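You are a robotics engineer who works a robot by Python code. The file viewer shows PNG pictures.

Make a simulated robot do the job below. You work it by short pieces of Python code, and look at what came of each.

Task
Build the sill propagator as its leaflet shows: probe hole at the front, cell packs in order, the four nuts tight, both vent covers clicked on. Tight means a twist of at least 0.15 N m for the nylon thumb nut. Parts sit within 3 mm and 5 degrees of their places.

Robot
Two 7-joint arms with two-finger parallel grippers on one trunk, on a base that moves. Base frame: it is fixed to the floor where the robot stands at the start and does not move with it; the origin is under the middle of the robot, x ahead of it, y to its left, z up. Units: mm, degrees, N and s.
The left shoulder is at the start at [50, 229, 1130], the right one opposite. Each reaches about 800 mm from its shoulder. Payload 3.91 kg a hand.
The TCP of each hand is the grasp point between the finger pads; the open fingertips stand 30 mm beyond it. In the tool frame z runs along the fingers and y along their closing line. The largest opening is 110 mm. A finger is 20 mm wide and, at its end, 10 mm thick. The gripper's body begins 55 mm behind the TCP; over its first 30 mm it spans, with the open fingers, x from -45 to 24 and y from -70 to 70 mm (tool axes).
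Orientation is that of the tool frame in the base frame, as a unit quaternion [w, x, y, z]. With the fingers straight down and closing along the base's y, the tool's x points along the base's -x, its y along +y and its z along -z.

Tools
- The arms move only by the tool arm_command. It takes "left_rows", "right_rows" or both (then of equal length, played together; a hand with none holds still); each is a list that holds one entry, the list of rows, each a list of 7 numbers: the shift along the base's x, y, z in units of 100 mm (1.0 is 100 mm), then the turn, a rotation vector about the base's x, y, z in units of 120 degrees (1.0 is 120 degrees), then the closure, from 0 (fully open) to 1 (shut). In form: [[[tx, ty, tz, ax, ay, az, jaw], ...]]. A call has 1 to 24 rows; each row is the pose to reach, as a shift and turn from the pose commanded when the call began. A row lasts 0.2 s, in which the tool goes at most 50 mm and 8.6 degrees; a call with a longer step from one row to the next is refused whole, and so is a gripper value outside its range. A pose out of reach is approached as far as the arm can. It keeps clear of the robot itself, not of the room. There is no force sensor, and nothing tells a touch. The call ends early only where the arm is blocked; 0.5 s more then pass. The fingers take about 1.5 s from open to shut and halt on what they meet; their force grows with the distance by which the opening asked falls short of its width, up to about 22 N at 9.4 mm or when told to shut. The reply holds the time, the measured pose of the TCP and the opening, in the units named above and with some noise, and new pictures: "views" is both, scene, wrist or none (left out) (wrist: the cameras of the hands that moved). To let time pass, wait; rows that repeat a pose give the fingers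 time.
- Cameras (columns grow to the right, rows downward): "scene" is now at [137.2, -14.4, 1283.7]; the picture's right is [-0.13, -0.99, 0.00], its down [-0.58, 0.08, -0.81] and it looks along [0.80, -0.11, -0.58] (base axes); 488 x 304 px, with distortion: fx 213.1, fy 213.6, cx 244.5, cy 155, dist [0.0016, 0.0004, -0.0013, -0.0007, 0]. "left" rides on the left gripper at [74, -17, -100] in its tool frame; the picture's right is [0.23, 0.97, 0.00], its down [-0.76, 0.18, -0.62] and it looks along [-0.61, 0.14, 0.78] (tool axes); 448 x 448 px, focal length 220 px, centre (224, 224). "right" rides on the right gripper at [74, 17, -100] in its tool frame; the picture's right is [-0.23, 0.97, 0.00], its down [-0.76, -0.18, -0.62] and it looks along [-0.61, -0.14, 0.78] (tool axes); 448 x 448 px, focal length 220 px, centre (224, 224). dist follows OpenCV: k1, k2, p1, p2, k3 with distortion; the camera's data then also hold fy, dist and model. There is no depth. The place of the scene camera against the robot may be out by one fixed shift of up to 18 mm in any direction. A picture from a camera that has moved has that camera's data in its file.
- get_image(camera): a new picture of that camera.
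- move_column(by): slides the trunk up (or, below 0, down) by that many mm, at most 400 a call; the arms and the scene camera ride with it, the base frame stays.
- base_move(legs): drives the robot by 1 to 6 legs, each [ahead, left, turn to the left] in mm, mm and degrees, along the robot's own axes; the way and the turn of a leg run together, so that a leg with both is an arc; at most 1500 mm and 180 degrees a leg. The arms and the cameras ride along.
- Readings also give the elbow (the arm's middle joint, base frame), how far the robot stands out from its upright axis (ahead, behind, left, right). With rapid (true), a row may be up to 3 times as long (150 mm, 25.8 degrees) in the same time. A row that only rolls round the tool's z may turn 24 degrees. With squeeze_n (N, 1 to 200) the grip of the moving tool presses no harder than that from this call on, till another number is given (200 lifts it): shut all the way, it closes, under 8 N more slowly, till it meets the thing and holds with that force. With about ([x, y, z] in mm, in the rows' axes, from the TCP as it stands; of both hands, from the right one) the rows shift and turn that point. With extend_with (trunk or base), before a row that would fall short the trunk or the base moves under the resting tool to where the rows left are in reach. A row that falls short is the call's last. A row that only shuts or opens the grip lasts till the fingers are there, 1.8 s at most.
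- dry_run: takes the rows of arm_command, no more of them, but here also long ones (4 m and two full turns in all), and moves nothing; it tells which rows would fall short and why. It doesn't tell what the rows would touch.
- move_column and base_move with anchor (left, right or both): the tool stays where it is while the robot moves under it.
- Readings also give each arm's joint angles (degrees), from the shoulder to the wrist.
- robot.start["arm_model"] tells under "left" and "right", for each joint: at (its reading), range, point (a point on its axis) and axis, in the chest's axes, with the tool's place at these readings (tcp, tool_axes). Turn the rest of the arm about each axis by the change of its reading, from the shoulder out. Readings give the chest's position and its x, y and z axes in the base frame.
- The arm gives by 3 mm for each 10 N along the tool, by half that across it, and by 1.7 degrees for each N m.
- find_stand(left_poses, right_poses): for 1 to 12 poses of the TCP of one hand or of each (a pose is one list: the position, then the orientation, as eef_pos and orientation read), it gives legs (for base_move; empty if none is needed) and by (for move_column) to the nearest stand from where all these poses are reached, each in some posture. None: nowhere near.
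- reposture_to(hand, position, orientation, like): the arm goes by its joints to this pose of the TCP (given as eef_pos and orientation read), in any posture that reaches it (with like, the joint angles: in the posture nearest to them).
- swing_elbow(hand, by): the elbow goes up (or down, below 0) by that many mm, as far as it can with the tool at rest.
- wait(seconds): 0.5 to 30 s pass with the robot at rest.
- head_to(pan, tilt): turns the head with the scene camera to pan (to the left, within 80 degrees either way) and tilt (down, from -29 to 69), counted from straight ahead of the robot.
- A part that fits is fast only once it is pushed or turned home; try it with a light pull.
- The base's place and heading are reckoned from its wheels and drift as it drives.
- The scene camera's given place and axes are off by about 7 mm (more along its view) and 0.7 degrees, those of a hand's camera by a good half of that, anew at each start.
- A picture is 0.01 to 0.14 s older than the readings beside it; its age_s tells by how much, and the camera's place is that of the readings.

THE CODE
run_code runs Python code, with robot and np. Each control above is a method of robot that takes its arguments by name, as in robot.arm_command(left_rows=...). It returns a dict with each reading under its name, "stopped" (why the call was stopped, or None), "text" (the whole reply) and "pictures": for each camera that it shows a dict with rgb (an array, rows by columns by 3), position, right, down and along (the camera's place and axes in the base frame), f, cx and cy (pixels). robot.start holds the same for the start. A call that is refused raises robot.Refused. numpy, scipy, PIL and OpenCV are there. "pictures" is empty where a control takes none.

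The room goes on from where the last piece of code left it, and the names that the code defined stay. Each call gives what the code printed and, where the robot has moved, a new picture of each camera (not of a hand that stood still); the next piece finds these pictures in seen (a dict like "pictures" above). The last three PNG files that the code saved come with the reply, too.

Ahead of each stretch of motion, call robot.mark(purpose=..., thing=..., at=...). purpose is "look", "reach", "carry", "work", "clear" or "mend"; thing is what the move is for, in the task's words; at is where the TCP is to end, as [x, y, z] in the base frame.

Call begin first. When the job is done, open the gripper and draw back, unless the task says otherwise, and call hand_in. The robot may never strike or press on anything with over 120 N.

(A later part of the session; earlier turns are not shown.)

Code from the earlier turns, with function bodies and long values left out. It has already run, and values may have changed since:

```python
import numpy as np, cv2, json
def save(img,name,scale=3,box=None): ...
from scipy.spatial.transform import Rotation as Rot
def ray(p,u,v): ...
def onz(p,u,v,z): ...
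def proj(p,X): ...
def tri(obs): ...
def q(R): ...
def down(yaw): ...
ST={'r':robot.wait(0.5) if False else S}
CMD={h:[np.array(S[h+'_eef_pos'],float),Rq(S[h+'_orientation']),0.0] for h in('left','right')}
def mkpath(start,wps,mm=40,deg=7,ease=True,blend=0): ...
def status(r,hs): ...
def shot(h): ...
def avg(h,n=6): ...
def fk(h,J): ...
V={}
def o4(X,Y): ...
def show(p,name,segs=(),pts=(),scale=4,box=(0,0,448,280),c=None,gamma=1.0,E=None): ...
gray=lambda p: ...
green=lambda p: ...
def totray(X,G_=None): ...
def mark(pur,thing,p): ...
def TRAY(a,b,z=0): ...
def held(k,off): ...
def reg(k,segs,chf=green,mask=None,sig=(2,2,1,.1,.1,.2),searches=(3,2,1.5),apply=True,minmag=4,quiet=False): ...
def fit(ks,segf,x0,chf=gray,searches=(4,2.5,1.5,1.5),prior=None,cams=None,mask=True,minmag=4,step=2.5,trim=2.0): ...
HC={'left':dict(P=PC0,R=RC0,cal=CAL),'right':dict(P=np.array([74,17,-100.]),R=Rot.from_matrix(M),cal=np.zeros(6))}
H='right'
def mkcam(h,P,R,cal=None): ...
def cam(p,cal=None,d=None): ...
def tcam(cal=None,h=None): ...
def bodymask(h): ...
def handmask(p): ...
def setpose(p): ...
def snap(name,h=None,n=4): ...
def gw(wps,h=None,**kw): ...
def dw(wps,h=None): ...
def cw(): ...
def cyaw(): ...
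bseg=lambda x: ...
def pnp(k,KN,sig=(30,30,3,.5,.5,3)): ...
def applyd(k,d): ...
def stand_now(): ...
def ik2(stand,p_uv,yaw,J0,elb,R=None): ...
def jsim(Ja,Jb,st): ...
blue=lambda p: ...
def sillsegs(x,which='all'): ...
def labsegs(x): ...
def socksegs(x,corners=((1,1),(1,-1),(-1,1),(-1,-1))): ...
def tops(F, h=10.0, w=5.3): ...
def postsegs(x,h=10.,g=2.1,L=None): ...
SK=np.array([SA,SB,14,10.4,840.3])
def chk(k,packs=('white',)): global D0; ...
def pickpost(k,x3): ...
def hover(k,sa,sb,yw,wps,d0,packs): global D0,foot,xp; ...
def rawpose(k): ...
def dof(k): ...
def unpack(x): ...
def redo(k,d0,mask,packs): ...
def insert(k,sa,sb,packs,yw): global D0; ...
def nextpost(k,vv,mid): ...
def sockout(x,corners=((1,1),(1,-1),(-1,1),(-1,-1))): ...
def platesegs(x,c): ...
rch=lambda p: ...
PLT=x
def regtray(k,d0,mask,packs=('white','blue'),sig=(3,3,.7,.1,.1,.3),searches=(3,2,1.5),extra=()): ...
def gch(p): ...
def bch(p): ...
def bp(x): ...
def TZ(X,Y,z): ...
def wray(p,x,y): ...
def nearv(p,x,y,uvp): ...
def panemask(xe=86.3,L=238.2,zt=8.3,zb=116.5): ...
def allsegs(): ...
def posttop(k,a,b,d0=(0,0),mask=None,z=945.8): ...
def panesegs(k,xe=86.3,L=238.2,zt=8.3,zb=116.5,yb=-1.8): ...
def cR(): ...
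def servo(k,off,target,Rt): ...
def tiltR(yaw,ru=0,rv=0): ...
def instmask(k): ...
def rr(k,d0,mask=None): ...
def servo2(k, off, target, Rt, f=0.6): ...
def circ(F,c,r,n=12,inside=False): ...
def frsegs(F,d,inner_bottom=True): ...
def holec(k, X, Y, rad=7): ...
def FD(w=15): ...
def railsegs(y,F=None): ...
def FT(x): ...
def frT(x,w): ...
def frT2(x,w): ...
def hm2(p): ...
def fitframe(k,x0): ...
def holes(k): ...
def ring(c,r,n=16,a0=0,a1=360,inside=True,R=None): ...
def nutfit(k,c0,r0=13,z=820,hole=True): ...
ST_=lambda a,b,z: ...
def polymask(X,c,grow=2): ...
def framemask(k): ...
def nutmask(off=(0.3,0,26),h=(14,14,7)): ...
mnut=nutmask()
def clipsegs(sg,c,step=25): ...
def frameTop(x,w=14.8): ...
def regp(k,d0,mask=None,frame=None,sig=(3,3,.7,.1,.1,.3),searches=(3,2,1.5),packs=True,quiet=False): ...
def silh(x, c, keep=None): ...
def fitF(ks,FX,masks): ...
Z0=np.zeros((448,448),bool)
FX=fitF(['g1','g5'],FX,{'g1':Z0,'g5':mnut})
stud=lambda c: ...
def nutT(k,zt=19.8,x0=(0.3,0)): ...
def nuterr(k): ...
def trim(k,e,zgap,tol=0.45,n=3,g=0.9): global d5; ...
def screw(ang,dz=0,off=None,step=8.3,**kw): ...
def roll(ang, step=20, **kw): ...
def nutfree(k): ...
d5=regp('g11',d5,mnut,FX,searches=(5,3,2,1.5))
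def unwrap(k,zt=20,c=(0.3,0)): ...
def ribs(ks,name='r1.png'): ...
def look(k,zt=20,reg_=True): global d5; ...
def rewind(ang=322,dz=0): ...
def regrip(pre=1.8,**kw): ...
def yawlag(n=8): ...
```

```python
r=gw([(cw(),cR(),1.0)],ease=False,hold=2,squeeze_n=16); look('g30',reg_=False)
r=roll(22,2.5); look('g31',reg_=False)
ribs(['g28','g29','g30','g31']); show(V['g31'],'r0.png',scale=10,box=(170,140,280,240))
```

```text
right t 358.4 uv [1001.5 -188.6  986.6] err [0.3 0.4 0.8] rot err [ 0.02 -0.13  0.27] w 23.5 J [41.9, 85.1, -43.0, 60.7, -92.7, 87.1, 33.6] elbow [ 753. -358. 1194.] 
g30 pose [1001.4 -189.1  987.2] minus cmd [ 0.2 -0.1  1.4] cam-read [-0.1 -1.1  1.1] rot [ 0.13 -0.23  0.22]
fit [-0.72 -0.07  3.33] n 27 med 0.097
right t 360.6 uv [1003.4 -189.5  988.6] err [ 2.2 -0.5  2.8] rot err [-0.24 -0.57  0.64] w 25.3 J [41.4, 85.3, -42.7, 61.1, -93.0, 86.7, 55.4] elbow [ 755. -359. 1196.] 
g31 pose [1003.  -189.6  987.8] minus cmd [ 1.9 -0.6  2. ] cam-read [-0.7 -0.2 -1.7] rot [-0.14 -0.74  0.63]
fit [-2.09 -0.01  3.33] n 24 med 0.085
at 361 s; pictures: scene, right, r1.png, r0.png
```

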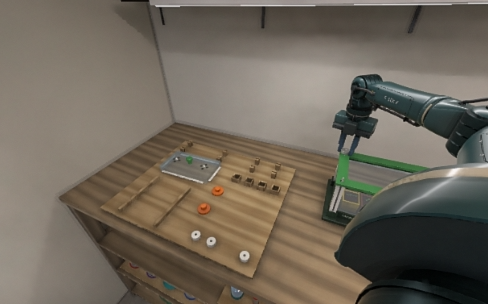

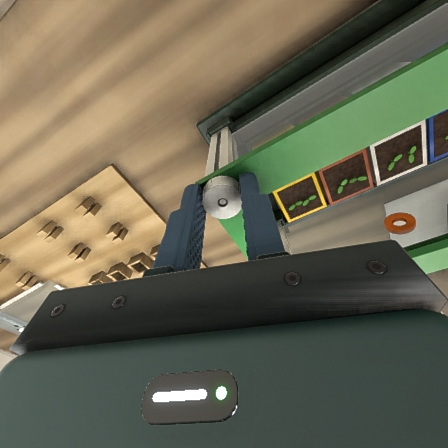

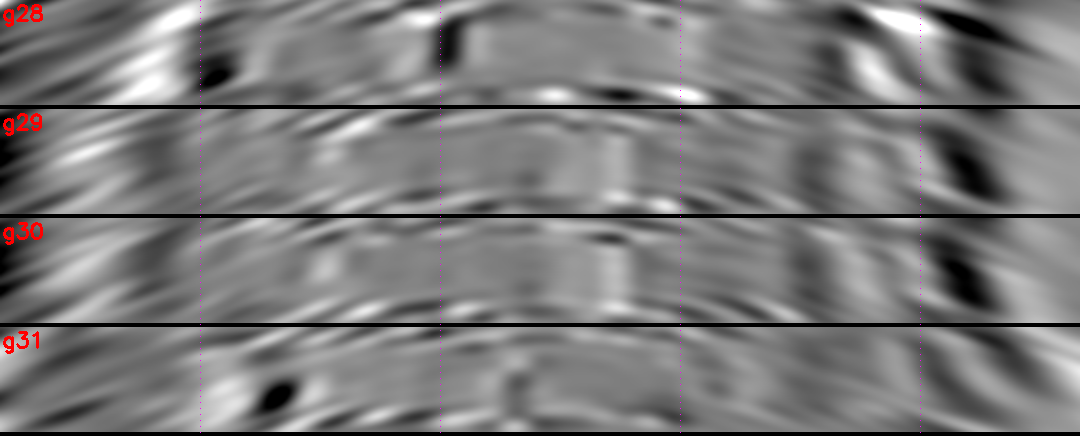

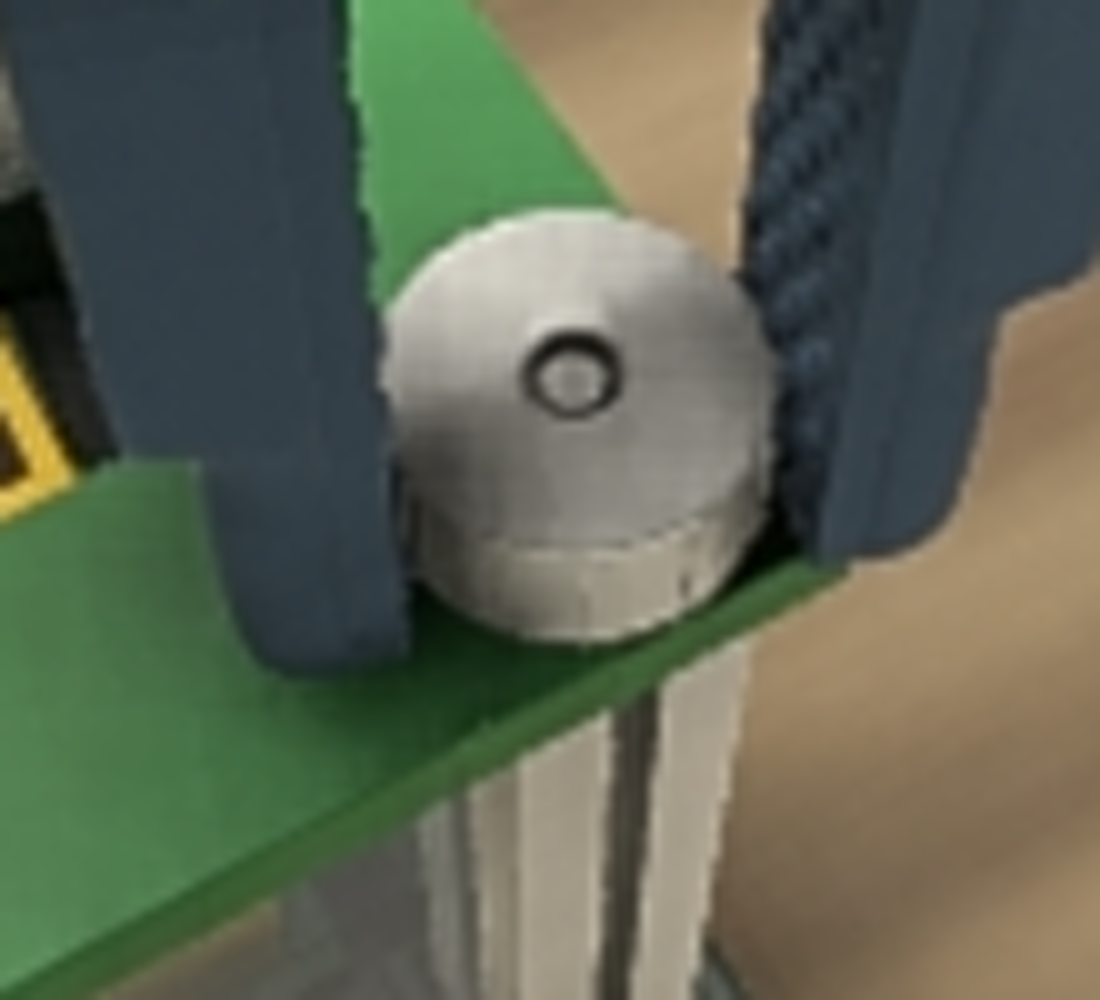

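```python
mark('clear','nut',cw()+[0,0,45])
r=gw([(cw()+[0,0,1.5],cR(),0.6)],ease=False,hold=1)
p=look('g32',reg_=False)
yw=cyaw(); print(yw)
r=gw([(cw()+[0,0,25],cR()),((975,-170,1050),yw+25)],mm=25)
p=snap('g33'); d5=regp('g33',d5,None,None,searches=(5,3,2,1.5)); FX2=fitF(['g33'],FX,{'g33':Z0}); show(p,'r0.png',frameTop(FX2))
show(V['g32'],'r1.png',scale=10,box=(170,120,280,220))
```

```text
right t 361.1 uv [1002.2 -188.3  987.7] err [1.1 0.7 0.4] rot err [ 0.22 -0.08  0.31] w 43.4 J [41.9, 84.8, -42.5, 60.3, -93.0, 87.4, 55.3] elbow [ 752. -358. 1190.] 
g32 pose [1002.4 -188.   987.5] minus cmd [1.2 1.  0.3] cam-read [ 0.3  0.5 -0.4] rot [ 0.21 -0.06  0.27]
fit [-1.17  1.69  3.32] n 24 med 0.051
162.178622702475
right t 362.7 uv [ 975.4 -170.5 1051.3] err [ 0.4 -0.5  1.3] rot err [-0.   -0.23  0.02] w 43.9 J [46.6, 87.7, -38.8, 70.0, -94.3, 96.5, 38.1] elbow [ 752. -368. 1206.] 
g33 pose [ 975.6 -170.5 1050.5] minus cmd [ 0.6 -0.5  0.5] cam-read [ 0.3  0.  -1.6] rot [ 0.04 -0.34 -0.1 ]
regp [ 0.06 -2.52  0.36  0.08 -0.02 -0.26] [43, 104, 125, 129] med 0.1 pose [ 975.6 -173.  1050.8] minus cmd [ 0.6 -3.   0.8] tilt [0.36 0.12]
frame [ -0.7  -0.4 958.8] 0.04 [108] 0.12
at 363 s; pictures: scene, right, r0.png, r1.png
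```

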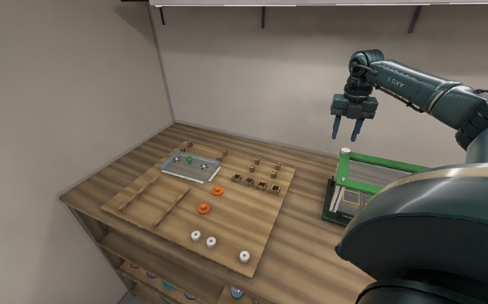

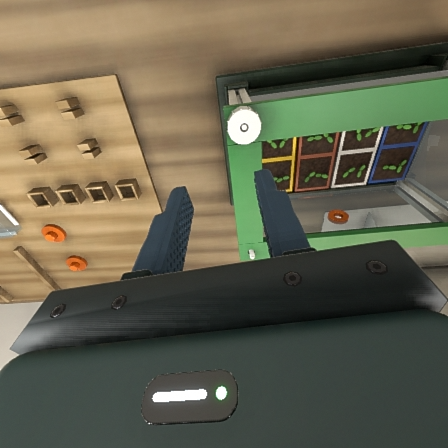

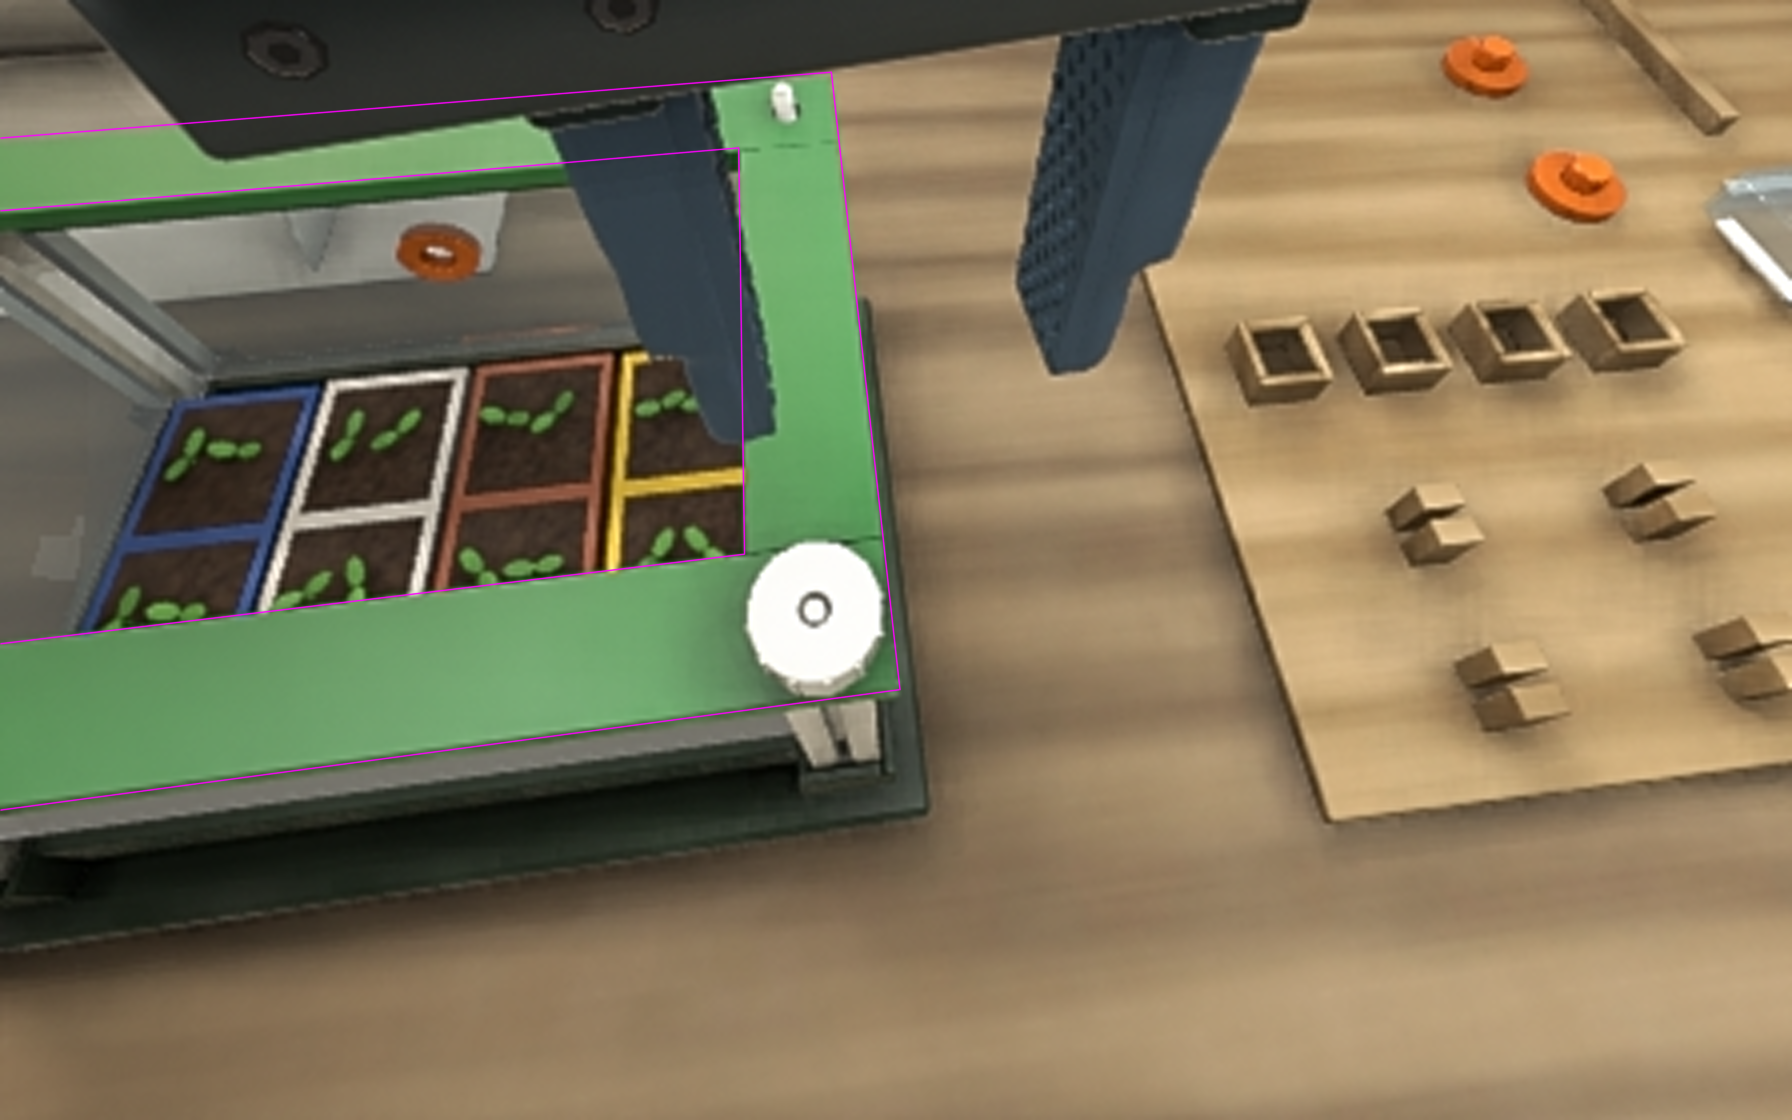

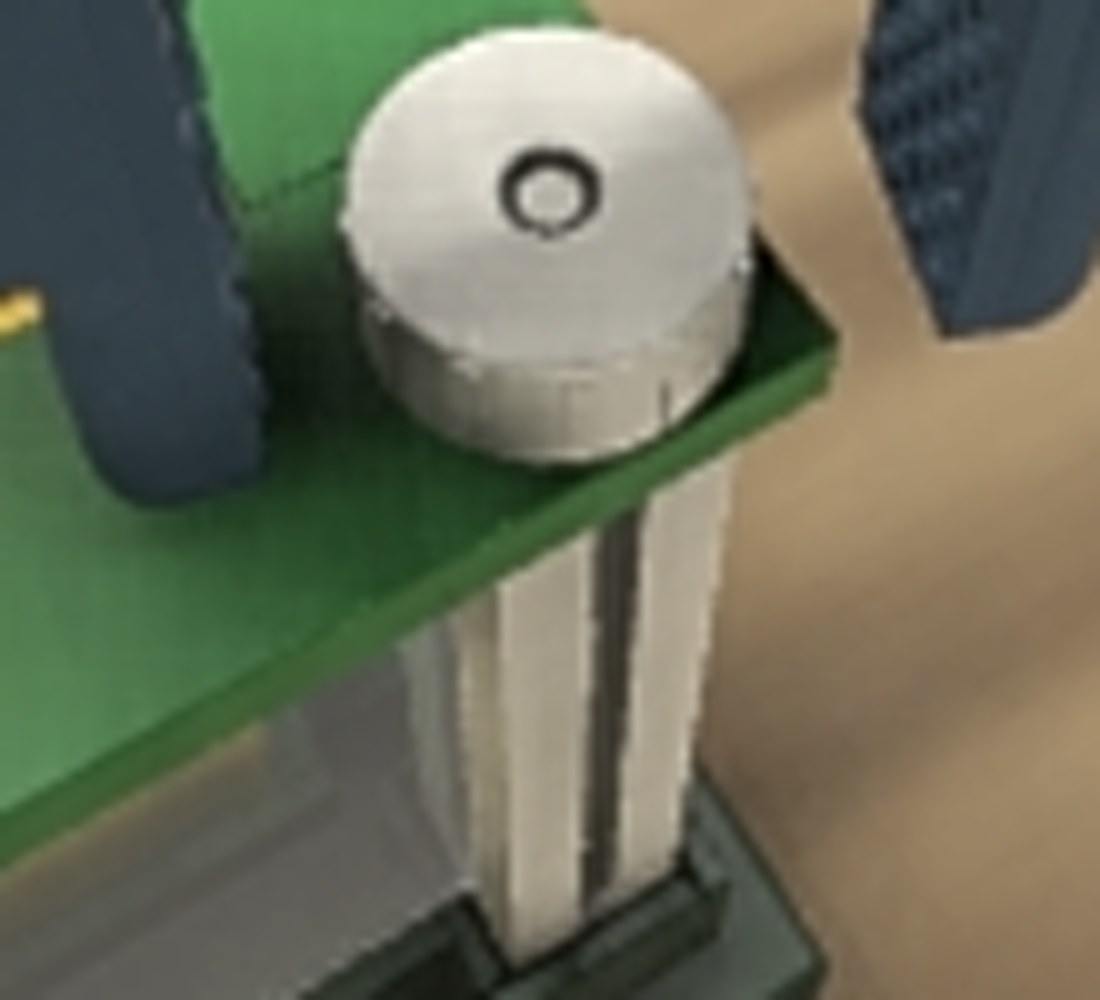

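```python
print(PLT,SK)
for k in('g22','g28','g32'):
    p=V[k]; setpose(p); p['P']=p['P']+[-1.5,-3.3,0.7]; c=cam(p)
    sg=clipsegs(platesegs(PLT,c),c); m=handmask(p)|mnut|framemask(k)|polymask([TRAY(i*88,j*138,z) for i in(1,-1) for j in(1,-1) for z in(820,950)],c,1)
    d=reg(k,sg,chf=rch,mask=m,sig=(3,3,.5,.15,.15,.3),searches=(4,2.5,1.5))
    c=cam(p); x=nutT(k,20); 
    # frame: inner silhouettes + outer top edges against the dark side face
    fs=clipsegs(frameTop(FX),c); 
    xx,E=fit([k],lambda x:[(s_[0]+x,s_[1]+x,s_[2]+x) for s_ in fs],[0,0,0],chf=green,prior=[2,2,2],mask=handmask(p)|mnut,searches=(3,2,1.5))
    print(k,'nut top',totray(held(k,[x[0],x[1],20])))
show(V['g32'],'r0.png',clipsegs(platesegs(PLT,cam(V['g32'])),cam(V['g32']))+clipsegs(frameTop(FX),cam(V['g32'])))
print(totray(tri([(cam(V['g33']),*o4(814,608)),(cam(V['g32']),280-551/10,220-191/10)])[0]))
```

```text
[ 98.40267108 148.05701532 814.7903406  813.98604844] [ 74.1        123.6         14.39633802  10.4        840.3       ]
reg g22 [ 1.08  0.75 -0.07  0.03 -0.01 -0.04] n 104 med 0.05 -> pose [1001.  -191.7  988.7] minus cmd [-0.2 -2.7  1.2]
fit [ 0.75 -0.2   3.34] n 28 med 0.101
fit [2.24 1.11 3.05] n 89 med 0.229
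g22 nut top [ 75.  124.5 968.7]
reg g28 [ 0.4  -0.44 -0.    0.   -0.   -0.02] n 99 med 0.17 -> pose [1000.1 -192.2  988. ] minus cmd [-1.1 -3.2  2.3]
fit [-0.44 -0.15  3.31] n 27 med 0.084
fit [-2.55 -0.48 -0.68] n 116 med 0.322
g28 nut top [ 73.1 123.5 968. ]
reg g32 [ 0.84  0.17 -0.   -0.   -0.01 -0.07] n 82 med 0.06 -> pose [1001.7 -191.2  988.2] minus cmd [ 0.5 -2.2  1. ]
fit [-1.17  1.69  3.32] n 24 med 0.051
fit [-2.09  0.35 -1.89] n 128 med 0.127
g32 nut top [ 73.5 123.4 968.2]
[ 74.  123.1 969.3]
at 363 s; pictures: r0.png
```

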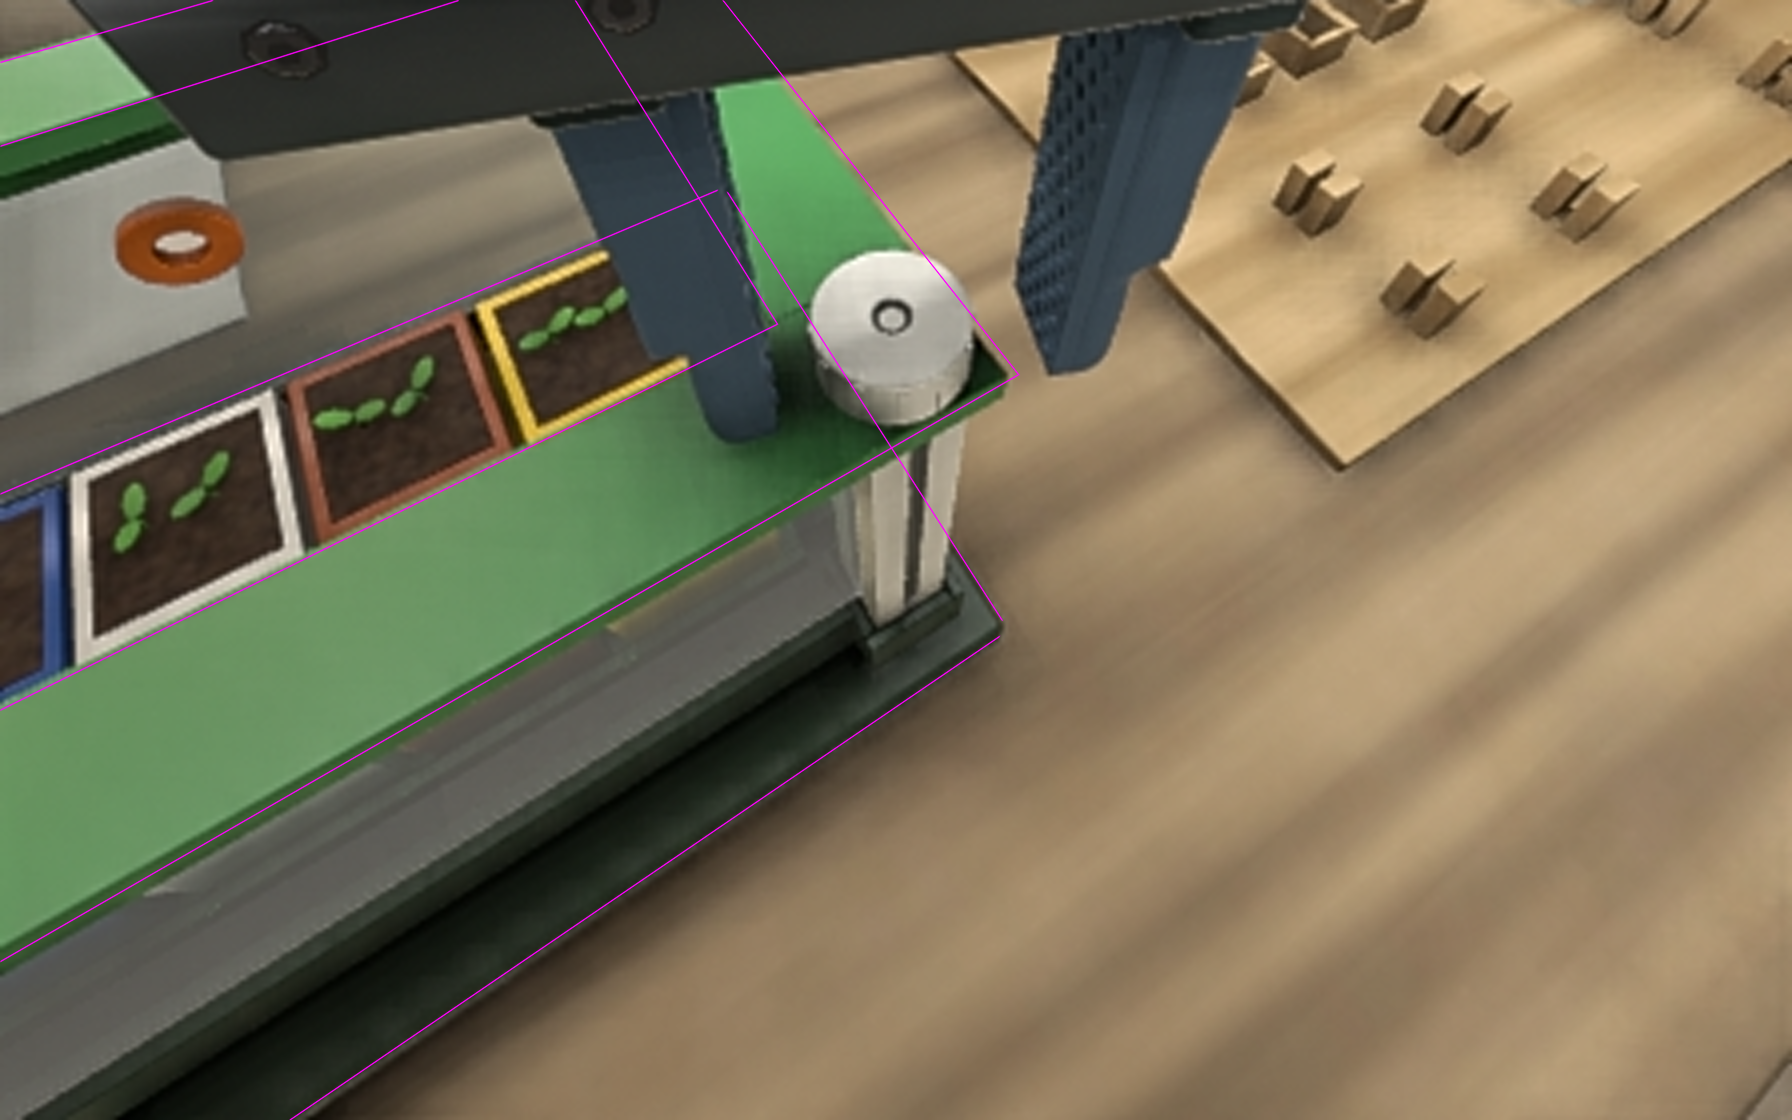

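```python
def crop(k,box,sc): 
    img=V[k]['rgb'][box[1]:box[3],box[0]:box[2]][::-1,::-1]; return cv2.resize(np.ascontiguousarray(img),None,fx=sc,fy=sc,interpolation=cv2.INTER_CUBIC)
show(V['a5'],'r0.png',scale=8,box=(60,160,200,300))
show(V['c9'],'r1.png',scale=8,box=(0,180,180,320))
show(V['e4'],'l0.png',scale=8,box=(300,150,448,300))
```

```text
at 363 s; pictures: r0.png, r1.png, l0.png
```

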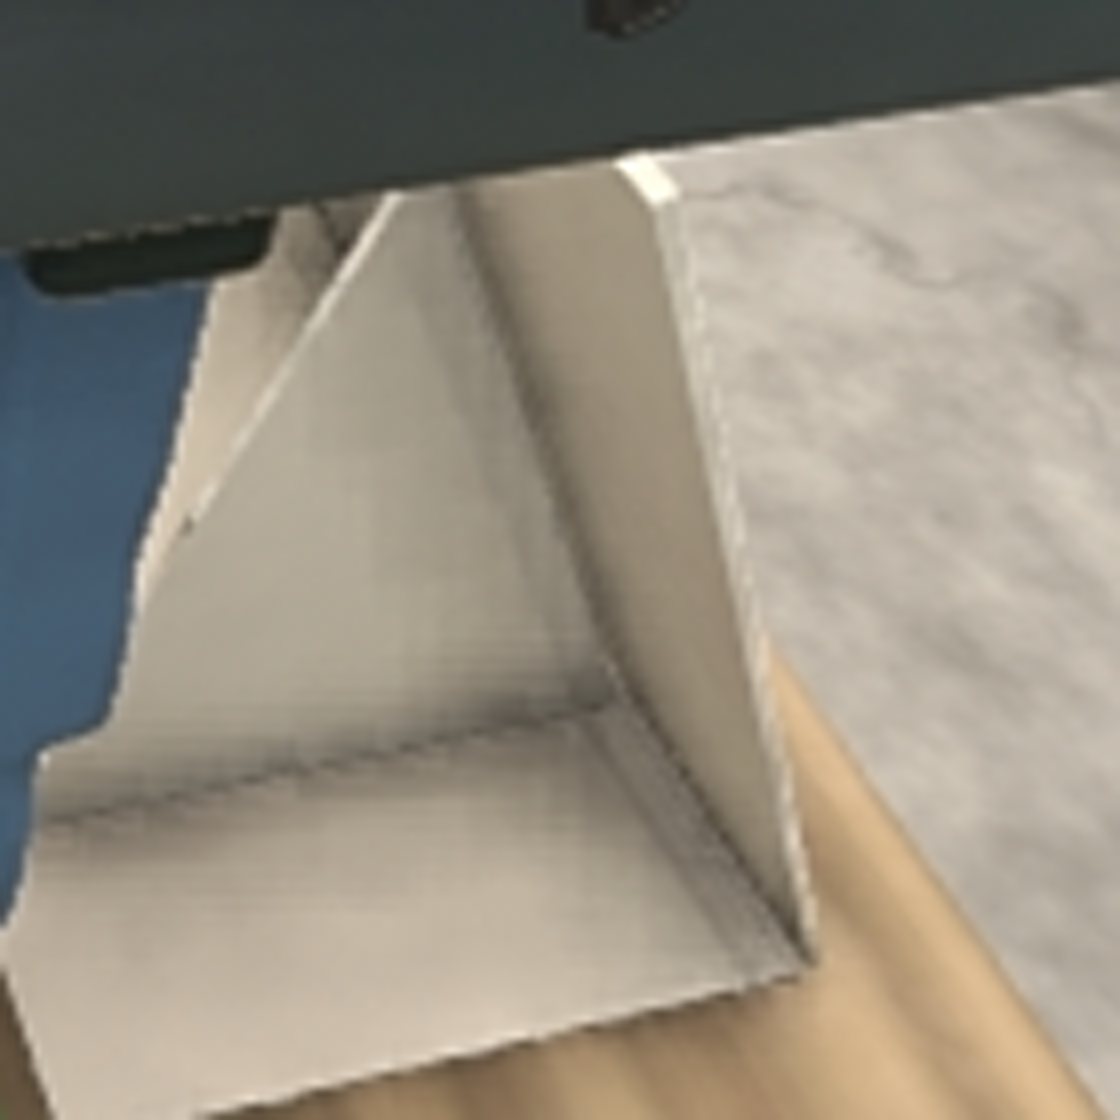

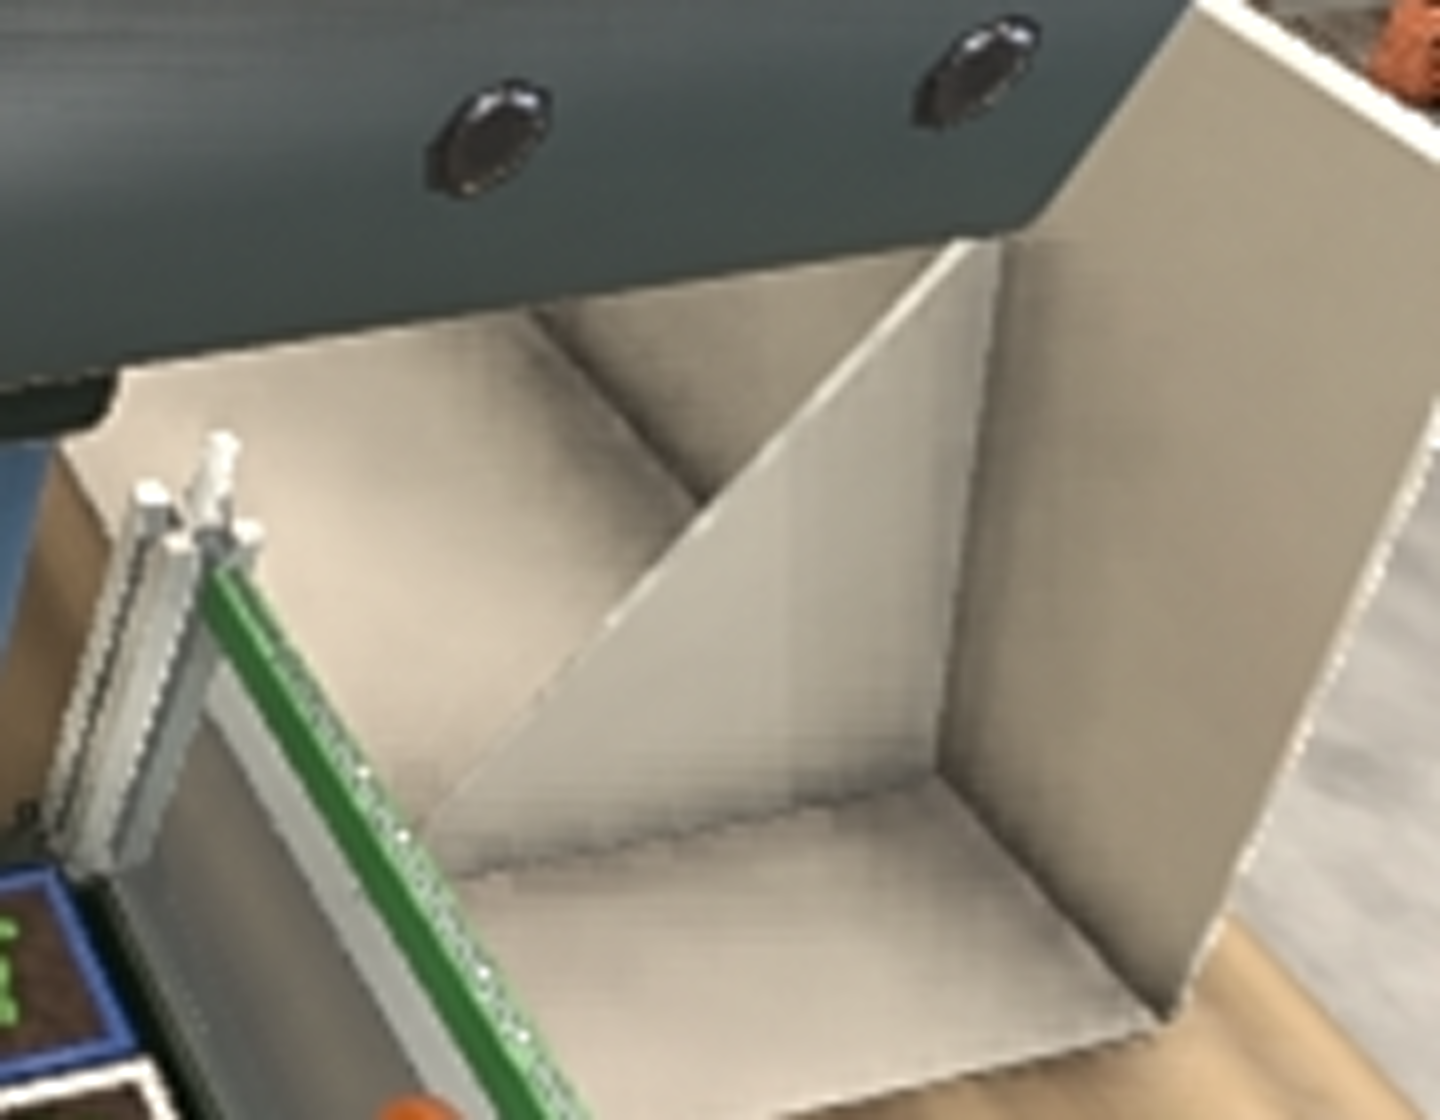

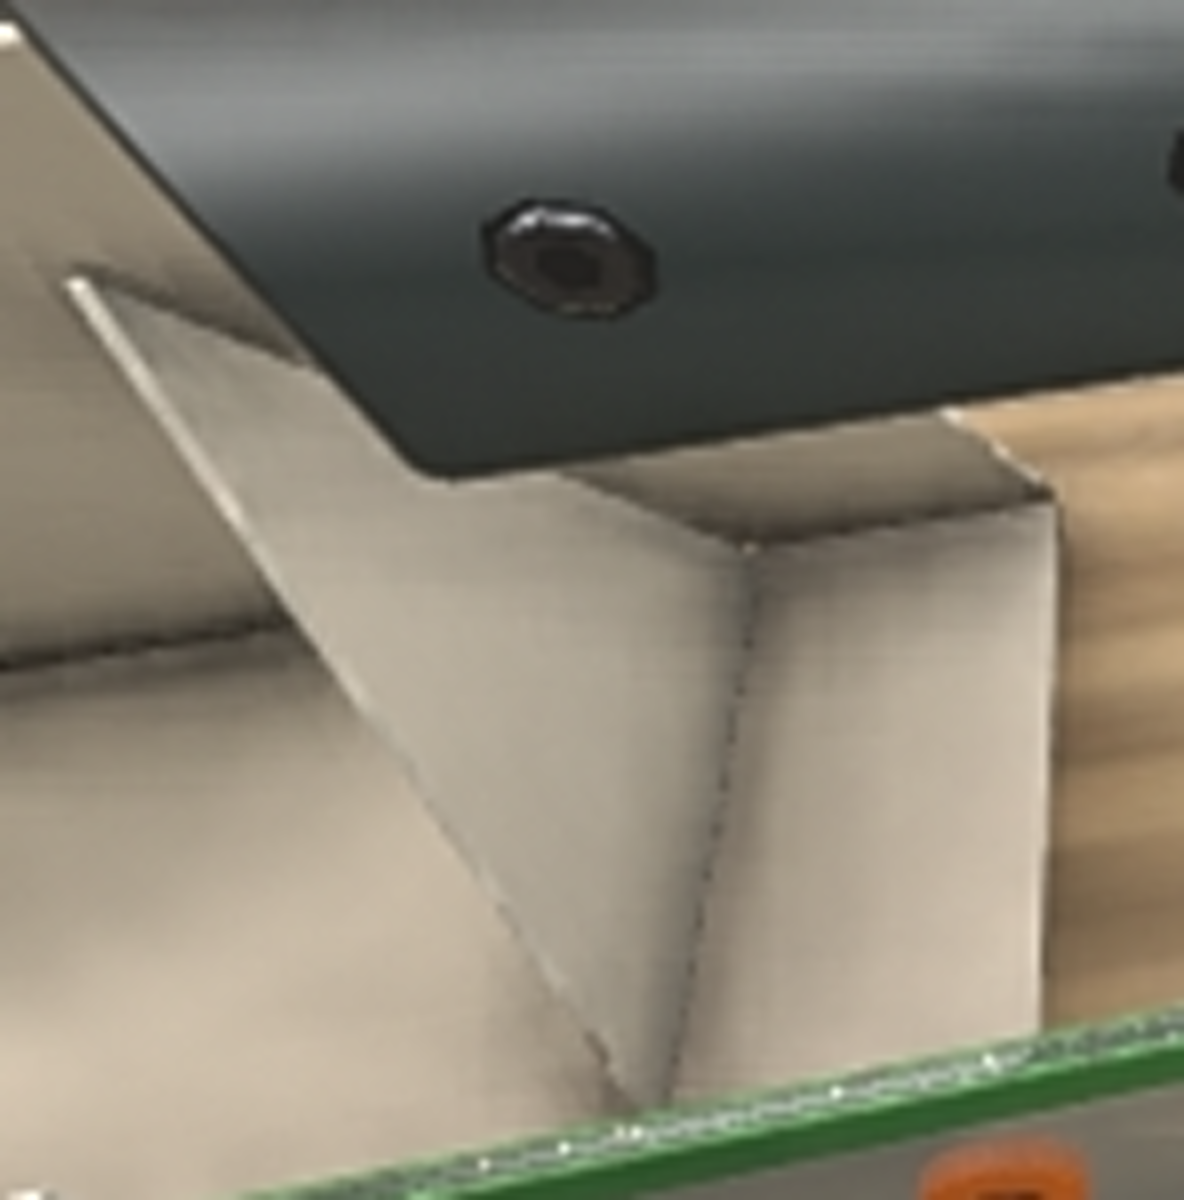

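```python
c9=cam(V['c9']); o,d1_=ray(c9,180-1200/8,320-15/8); _,d2_=ray(c9,180-1440/8,320-165/8); n=np.cross(d1_,d2_)
def hit(k,x,y):
    o2,d=ray(cam(V[k]),x,y); return (o2+d*((o-o2)@n)/(d@n)).round(1)
print('corner',hit('a5',200-655/8,300-205/8),'edge',hit('a5',200-615/8,300-162/8),'e4',hit('e4',448-1.25,300-5.2))
print('bottom',onz(cam(V['a5']),200-810/8,300-965/8,803).round(1),onz(cam(V['a5']),200-610/8,300-700/8,803).round(1))
print('strut top',tri([(cam(V['e4']),448-78/8,300-285/8),(cam(V['d4']),*o4(25,65))]))
print(ST_(-1,-1,0))
s=avg('scene',6); save(s,'s0.png',12,(315,45,415,150))
```

```text
corner [ 746.5 -350.2 1061.4] edge [ 747.2 -358.1 1061.6] e4 [ 735.  -401.1 1054.8]
bottom [ 596.6 -352.4  803. ] [ 605.  -434.3  803. ]
strut top (array([7860.2, 5424.9, 5995.5]), [14.4, 14.4])
[ 855.76631277 -441.16944732    0.        ]
at 363 s; pictures: s0.png
```

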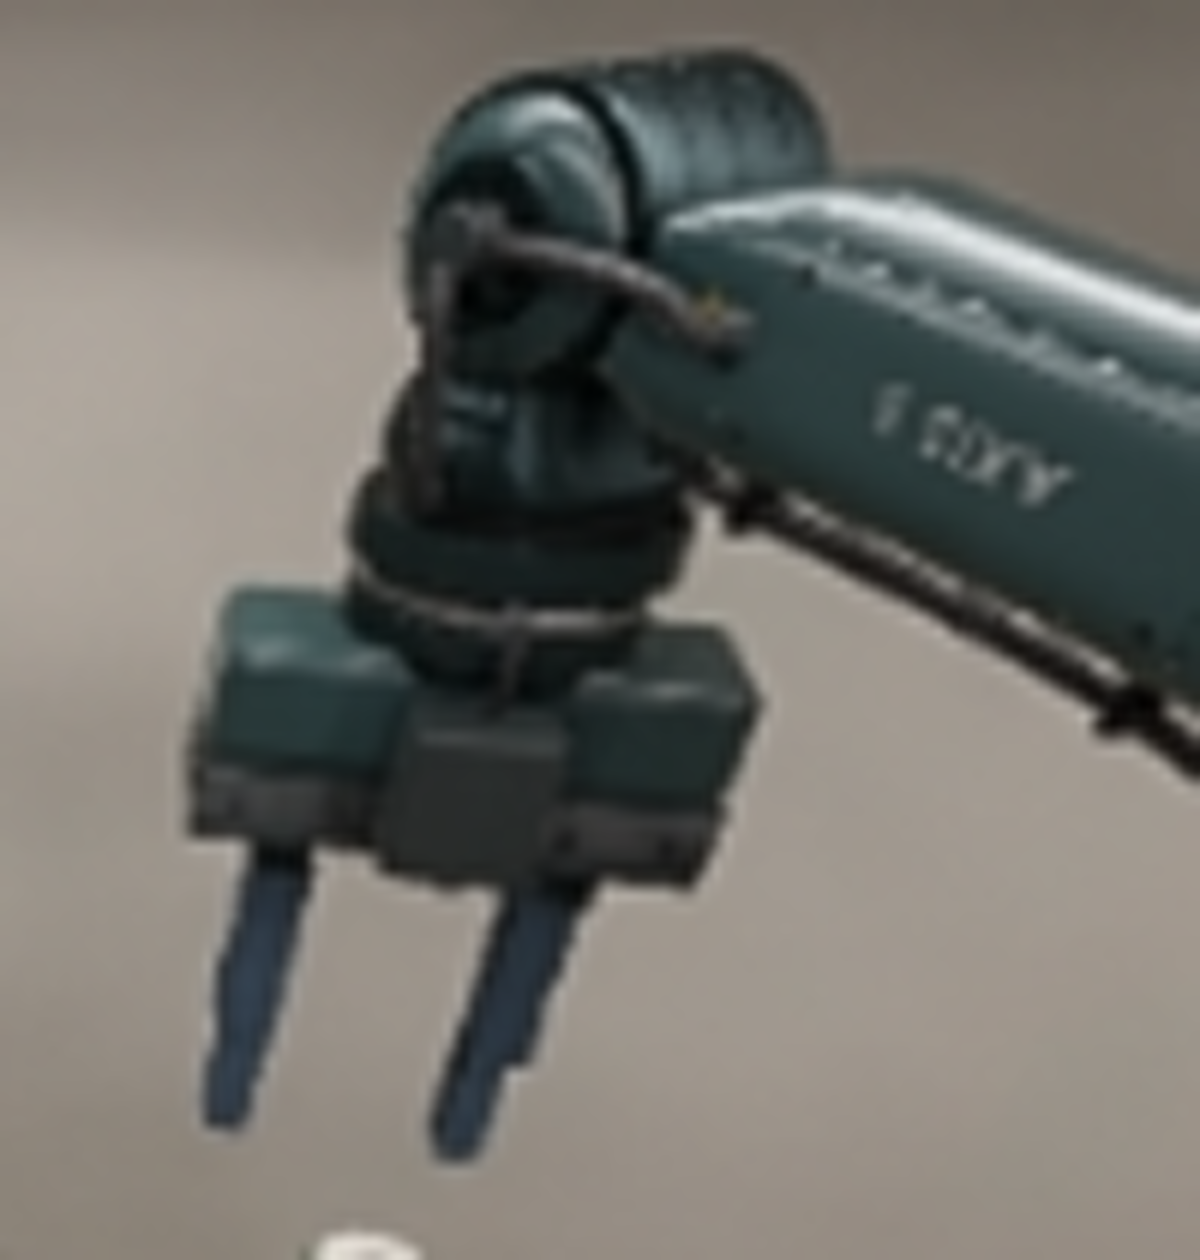

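```python
FX=FX2.copy(); FX[3]=956.8
N2=np.array([610.,5.5,820])
mark('reach','nut',(*N2[:2],840))
wps=[((860,-90,1030),-145),((700,-15,960),-100),((N2[0],N2[1],900),-70)]
if dw(wps+[((N2[0],N2[1],840),-70)]):
    r=gw(wps,deg=8)
    p=snap('h1'); show(p,'r0.png',ring(N2,13))
```

```text
every row is in reach
right t 366.2 uv [610.8   4.3 901. ] err [ 0.8 -1.2  1. ] rot err [0.04 0.41 0.11] w 43.9 J [42.1, 60.4, -59.5, 123.1, -114.9, 90.9, 10.1] elbow [ 744. -263. 1093.] 
h1 pose [611.3   4.6 900.6] minus cmd [ 1.3 -0.9  0.6] cam-read [ 1.   0.5 -0.7] rot [-0.03  0.31 -0.05]
at 366 s; pictures: scene, right, r0.png
```

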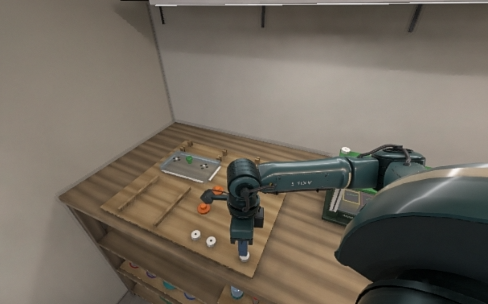

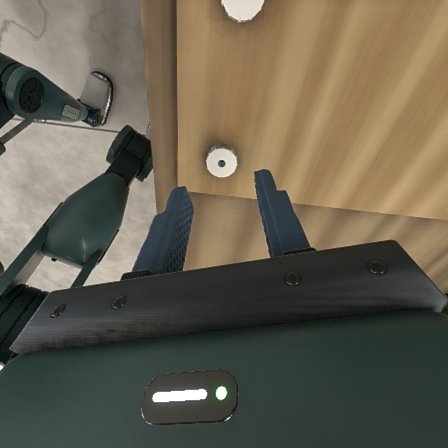

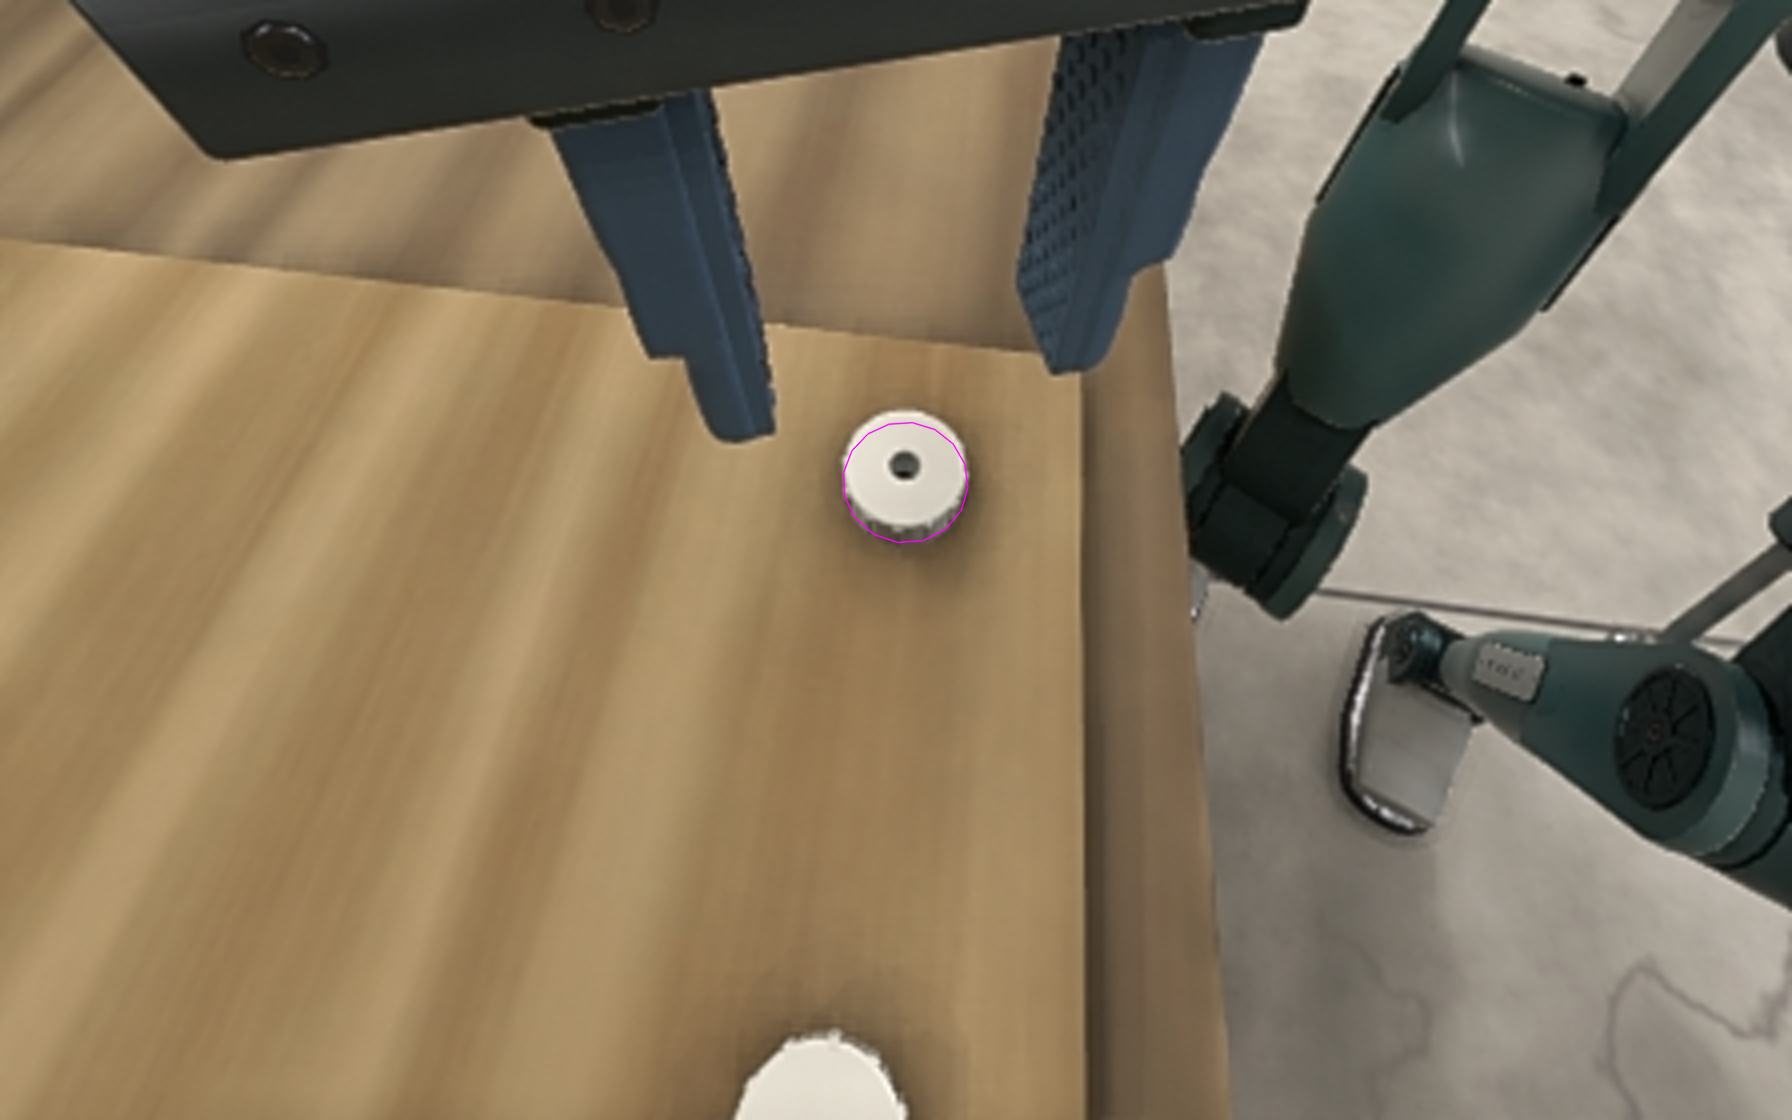

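```python
st=stand_now(); print(st)
def leafdist(P):
    # distance from a point to the leaflet's board (rectangle)
    A=np.array([596.6,-352.4,803]); e1=np.array([746.5,-350.2,1061.4])-A; e2=np.array([42,-430,0.])
    s1=np.clip((P-A)@e1/(e1@e1),0,1); s2=np.clip((P-A)@e2/(e2@e2),0,1); return np.linalg.norm(P-A-s1*e1-s2*e2)
def track(J,wps,start,n=60):
    Rb=Rot.from_euler('z',st[2],degrees=True).as_matrix(); c=np.array([st[0],st[1],st[3]]); J=np.array(J,float)
    path=mkpath([np.array(start[0]),down(start[1]),0],[(w[0],down(w[1]),0) for w in wps],20,4,False); out=[]
    for P,R,_ in path:
        pt=Rb.T@(P-c); Rt=Rb.T@R.as_matrix()
        for it in range(4):
            def e(J): p,R_,_=fk(H,J); return np.r_[p-pt,200*Rot.from_matrix(R_@Rt.T).as_rotvec()]
            e0=e(J); A=np.array([(e(J+0.01*np.eye(7)[i])-e0)/0.01 for i in range(7)]).T; J=J-np.linalg.pinv(A)@e0
        pts=(Rb@fk(H,J)[2].T).T+c; out.append((P.round(0),pts[3].round(0),round(min(leafdist(pts[1]+t*(pts[3]-pts[1])) for t in np.linspace(0,1,8))),J.round(0)))
    return out
o=track(V['g33']['J'],[((860,-90,1030),-145),((700,-15,960),-100),((610,5.5,900),-70)],((975,-170,1050),-172.8))
for a in o[::3]+[o[-1]]: print(*a)
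```

```text
(np.float64(232.5529097311745), np.float64(-201.7998340878126), np.float64(63.99728100960329), 1209.8)
[ 959. -159. 1047.] [ 749. -372. 1208.] 148 [ 45.  89. -39.  75. -92.  96.  38.]
[ 910. -125. 1039.] [ 747. -377. 1213.] 152 [ 44.  90. -41.  87. -90.  93.  38.]
[ 862.  -91. 1030.] [ 750. -370. 1205.] 144 [ 44.  88. -41.  97. -91.  93.  37.]
[ 819.  -71. 1012.] [ 752. -364. 1197.] 136 [ 43.  87. -42. 105. -92.  91.  34.]
[777. -51. 994.] [ 755. -351. 1181.] 121 [ 42.  83. -43. 111. -95.  91.  31.]
[735. -31. 975.] [ 758. -331. 1159.] 100 [ 42.  78. -45. 116. -99.  92.  28.]
[693. -14. 956.] [ 758. -307. 1135.] 86 [  42.   71.  -48.  119. -104.   93.   24.]
[658.  -5. 932.] [ 754. -290. 1114.] 80 [  41.   67.  -51.  122. -109.   93.   18.]
[622.   3. 908.] [ 748. -270. 1092.] 86 [  40.   61.  -55.  123. -114.   93.   12.]
[610.   6. 900.] [ 745. -263. 1085.] 90 [  40.   59.  -57.  123. -116.   93.   10.]
at 366 s; pictures: none, as the robot has not moved
```

```python
r=robot.swing_elbow(hand='right',by=100); ST['r']=r; status(r,['right']); print(r['stopped'])
p=snap('h2')
def nutxy(k,guess):
    c=cam(V[k]); x,y=proj(c,[guess])[0]; g=gray(V[k]); yy,xx=np.mgrid[0:448,0:448]+.5
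    m=(np.hypot(xx-x,yy-y)<24)&(blue(V[k])>150); cx,cy=xx[m].mean(),yy[m].mean()
    c0=onz(c,cx,cy,820); x1,x2=nutfit(k,c0); return np.array([(x1[0]+x2[0])/2,(x1[1]+x2[1])/2,820])
NUT=nutxy('h2',N2); print(NUT)
```

```text
right t 367.8 uv [611.2   5.7 898.9] err [ 1.2  0.2 -1.1] rot err [ 0.04  0.41 -0.05] w 43.9 J [84.3, 62.2, -109.5, 122.6, -105.8, 70.9, 17.4] elbow [ 771. -229. 1194.] 
None
h2 pose [611.2   5.4 898.9] minus cmd [ 1.2 -0.1 -1.1] cam-read [-0.  -0.5 -0. ] rot [-0.04  0.38 -0.01]
code160:5: RuntimeWarning: Mean of empty slice.
  m=(np.hypot(xx-x,yy-y)<24)&(blue(V[k])>150); cx,cy=xx[m].mean(),yy[m].mean()
Traceback (most recent call last):
  File "code160", line 6, in nutxy
    c0=onz(c,cx,cy,820); x1,x2=nutfit(k,c0); return np.array([(x1[0]+x2[0])/2,(x1[1]+x2[1])/2,820])
                               ~~~~~~^^^^^^
  File "code136", line 7, in nutfit
    x,E=fit([k],lambda x:ring([x[0],x[1],z],x[2],12),[c0[0],c0[1],r0],chf=blue,searches=(3,2,1.5),trim=1,step=1.5,mask=bodymask(H)>0)
        ~~~^^^^^^^^^^^^^^^^^^^^^^^^^^^^^^^^^^^^^^^^^^^^^^^^^^^^^^^^^^^^^^^^^^^^^^^^^^^^^^^^^^^^^^^^^^^^^^^^^^^^^^^^^^^^^^^^^^^^^^^^^^
  File "code39", line 15, in fit
    E={k:edge_pts(chf(V[k]),cams[k],segf(x),handmask(V[k]) if mask is True else mask,search=sr,minmag=minmag,step=step,trim=trim) for k in ks}
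         ~~~~~~~~^^^^^^^^^^^^^^^^^^^^^^^^^^^^^^^^^^^^^^^^^^^^^^^^^^^^^^^^^^^^^^^^^^^^^^^^^^^^^^^^^^^^^^^^^^^^^^^^^^^^^^^^^^^^^^^^
  File "code20", line 44, in edge_pts
    for s in np.linspace(trim,L-trim,max(1,int((L-2*trim)/step)+1)):
                                           ~~~^^^^^^^^^^^^^^^^^
ValueError: cannot convert float NaN to integer
at 368 s; pictures: scene
```

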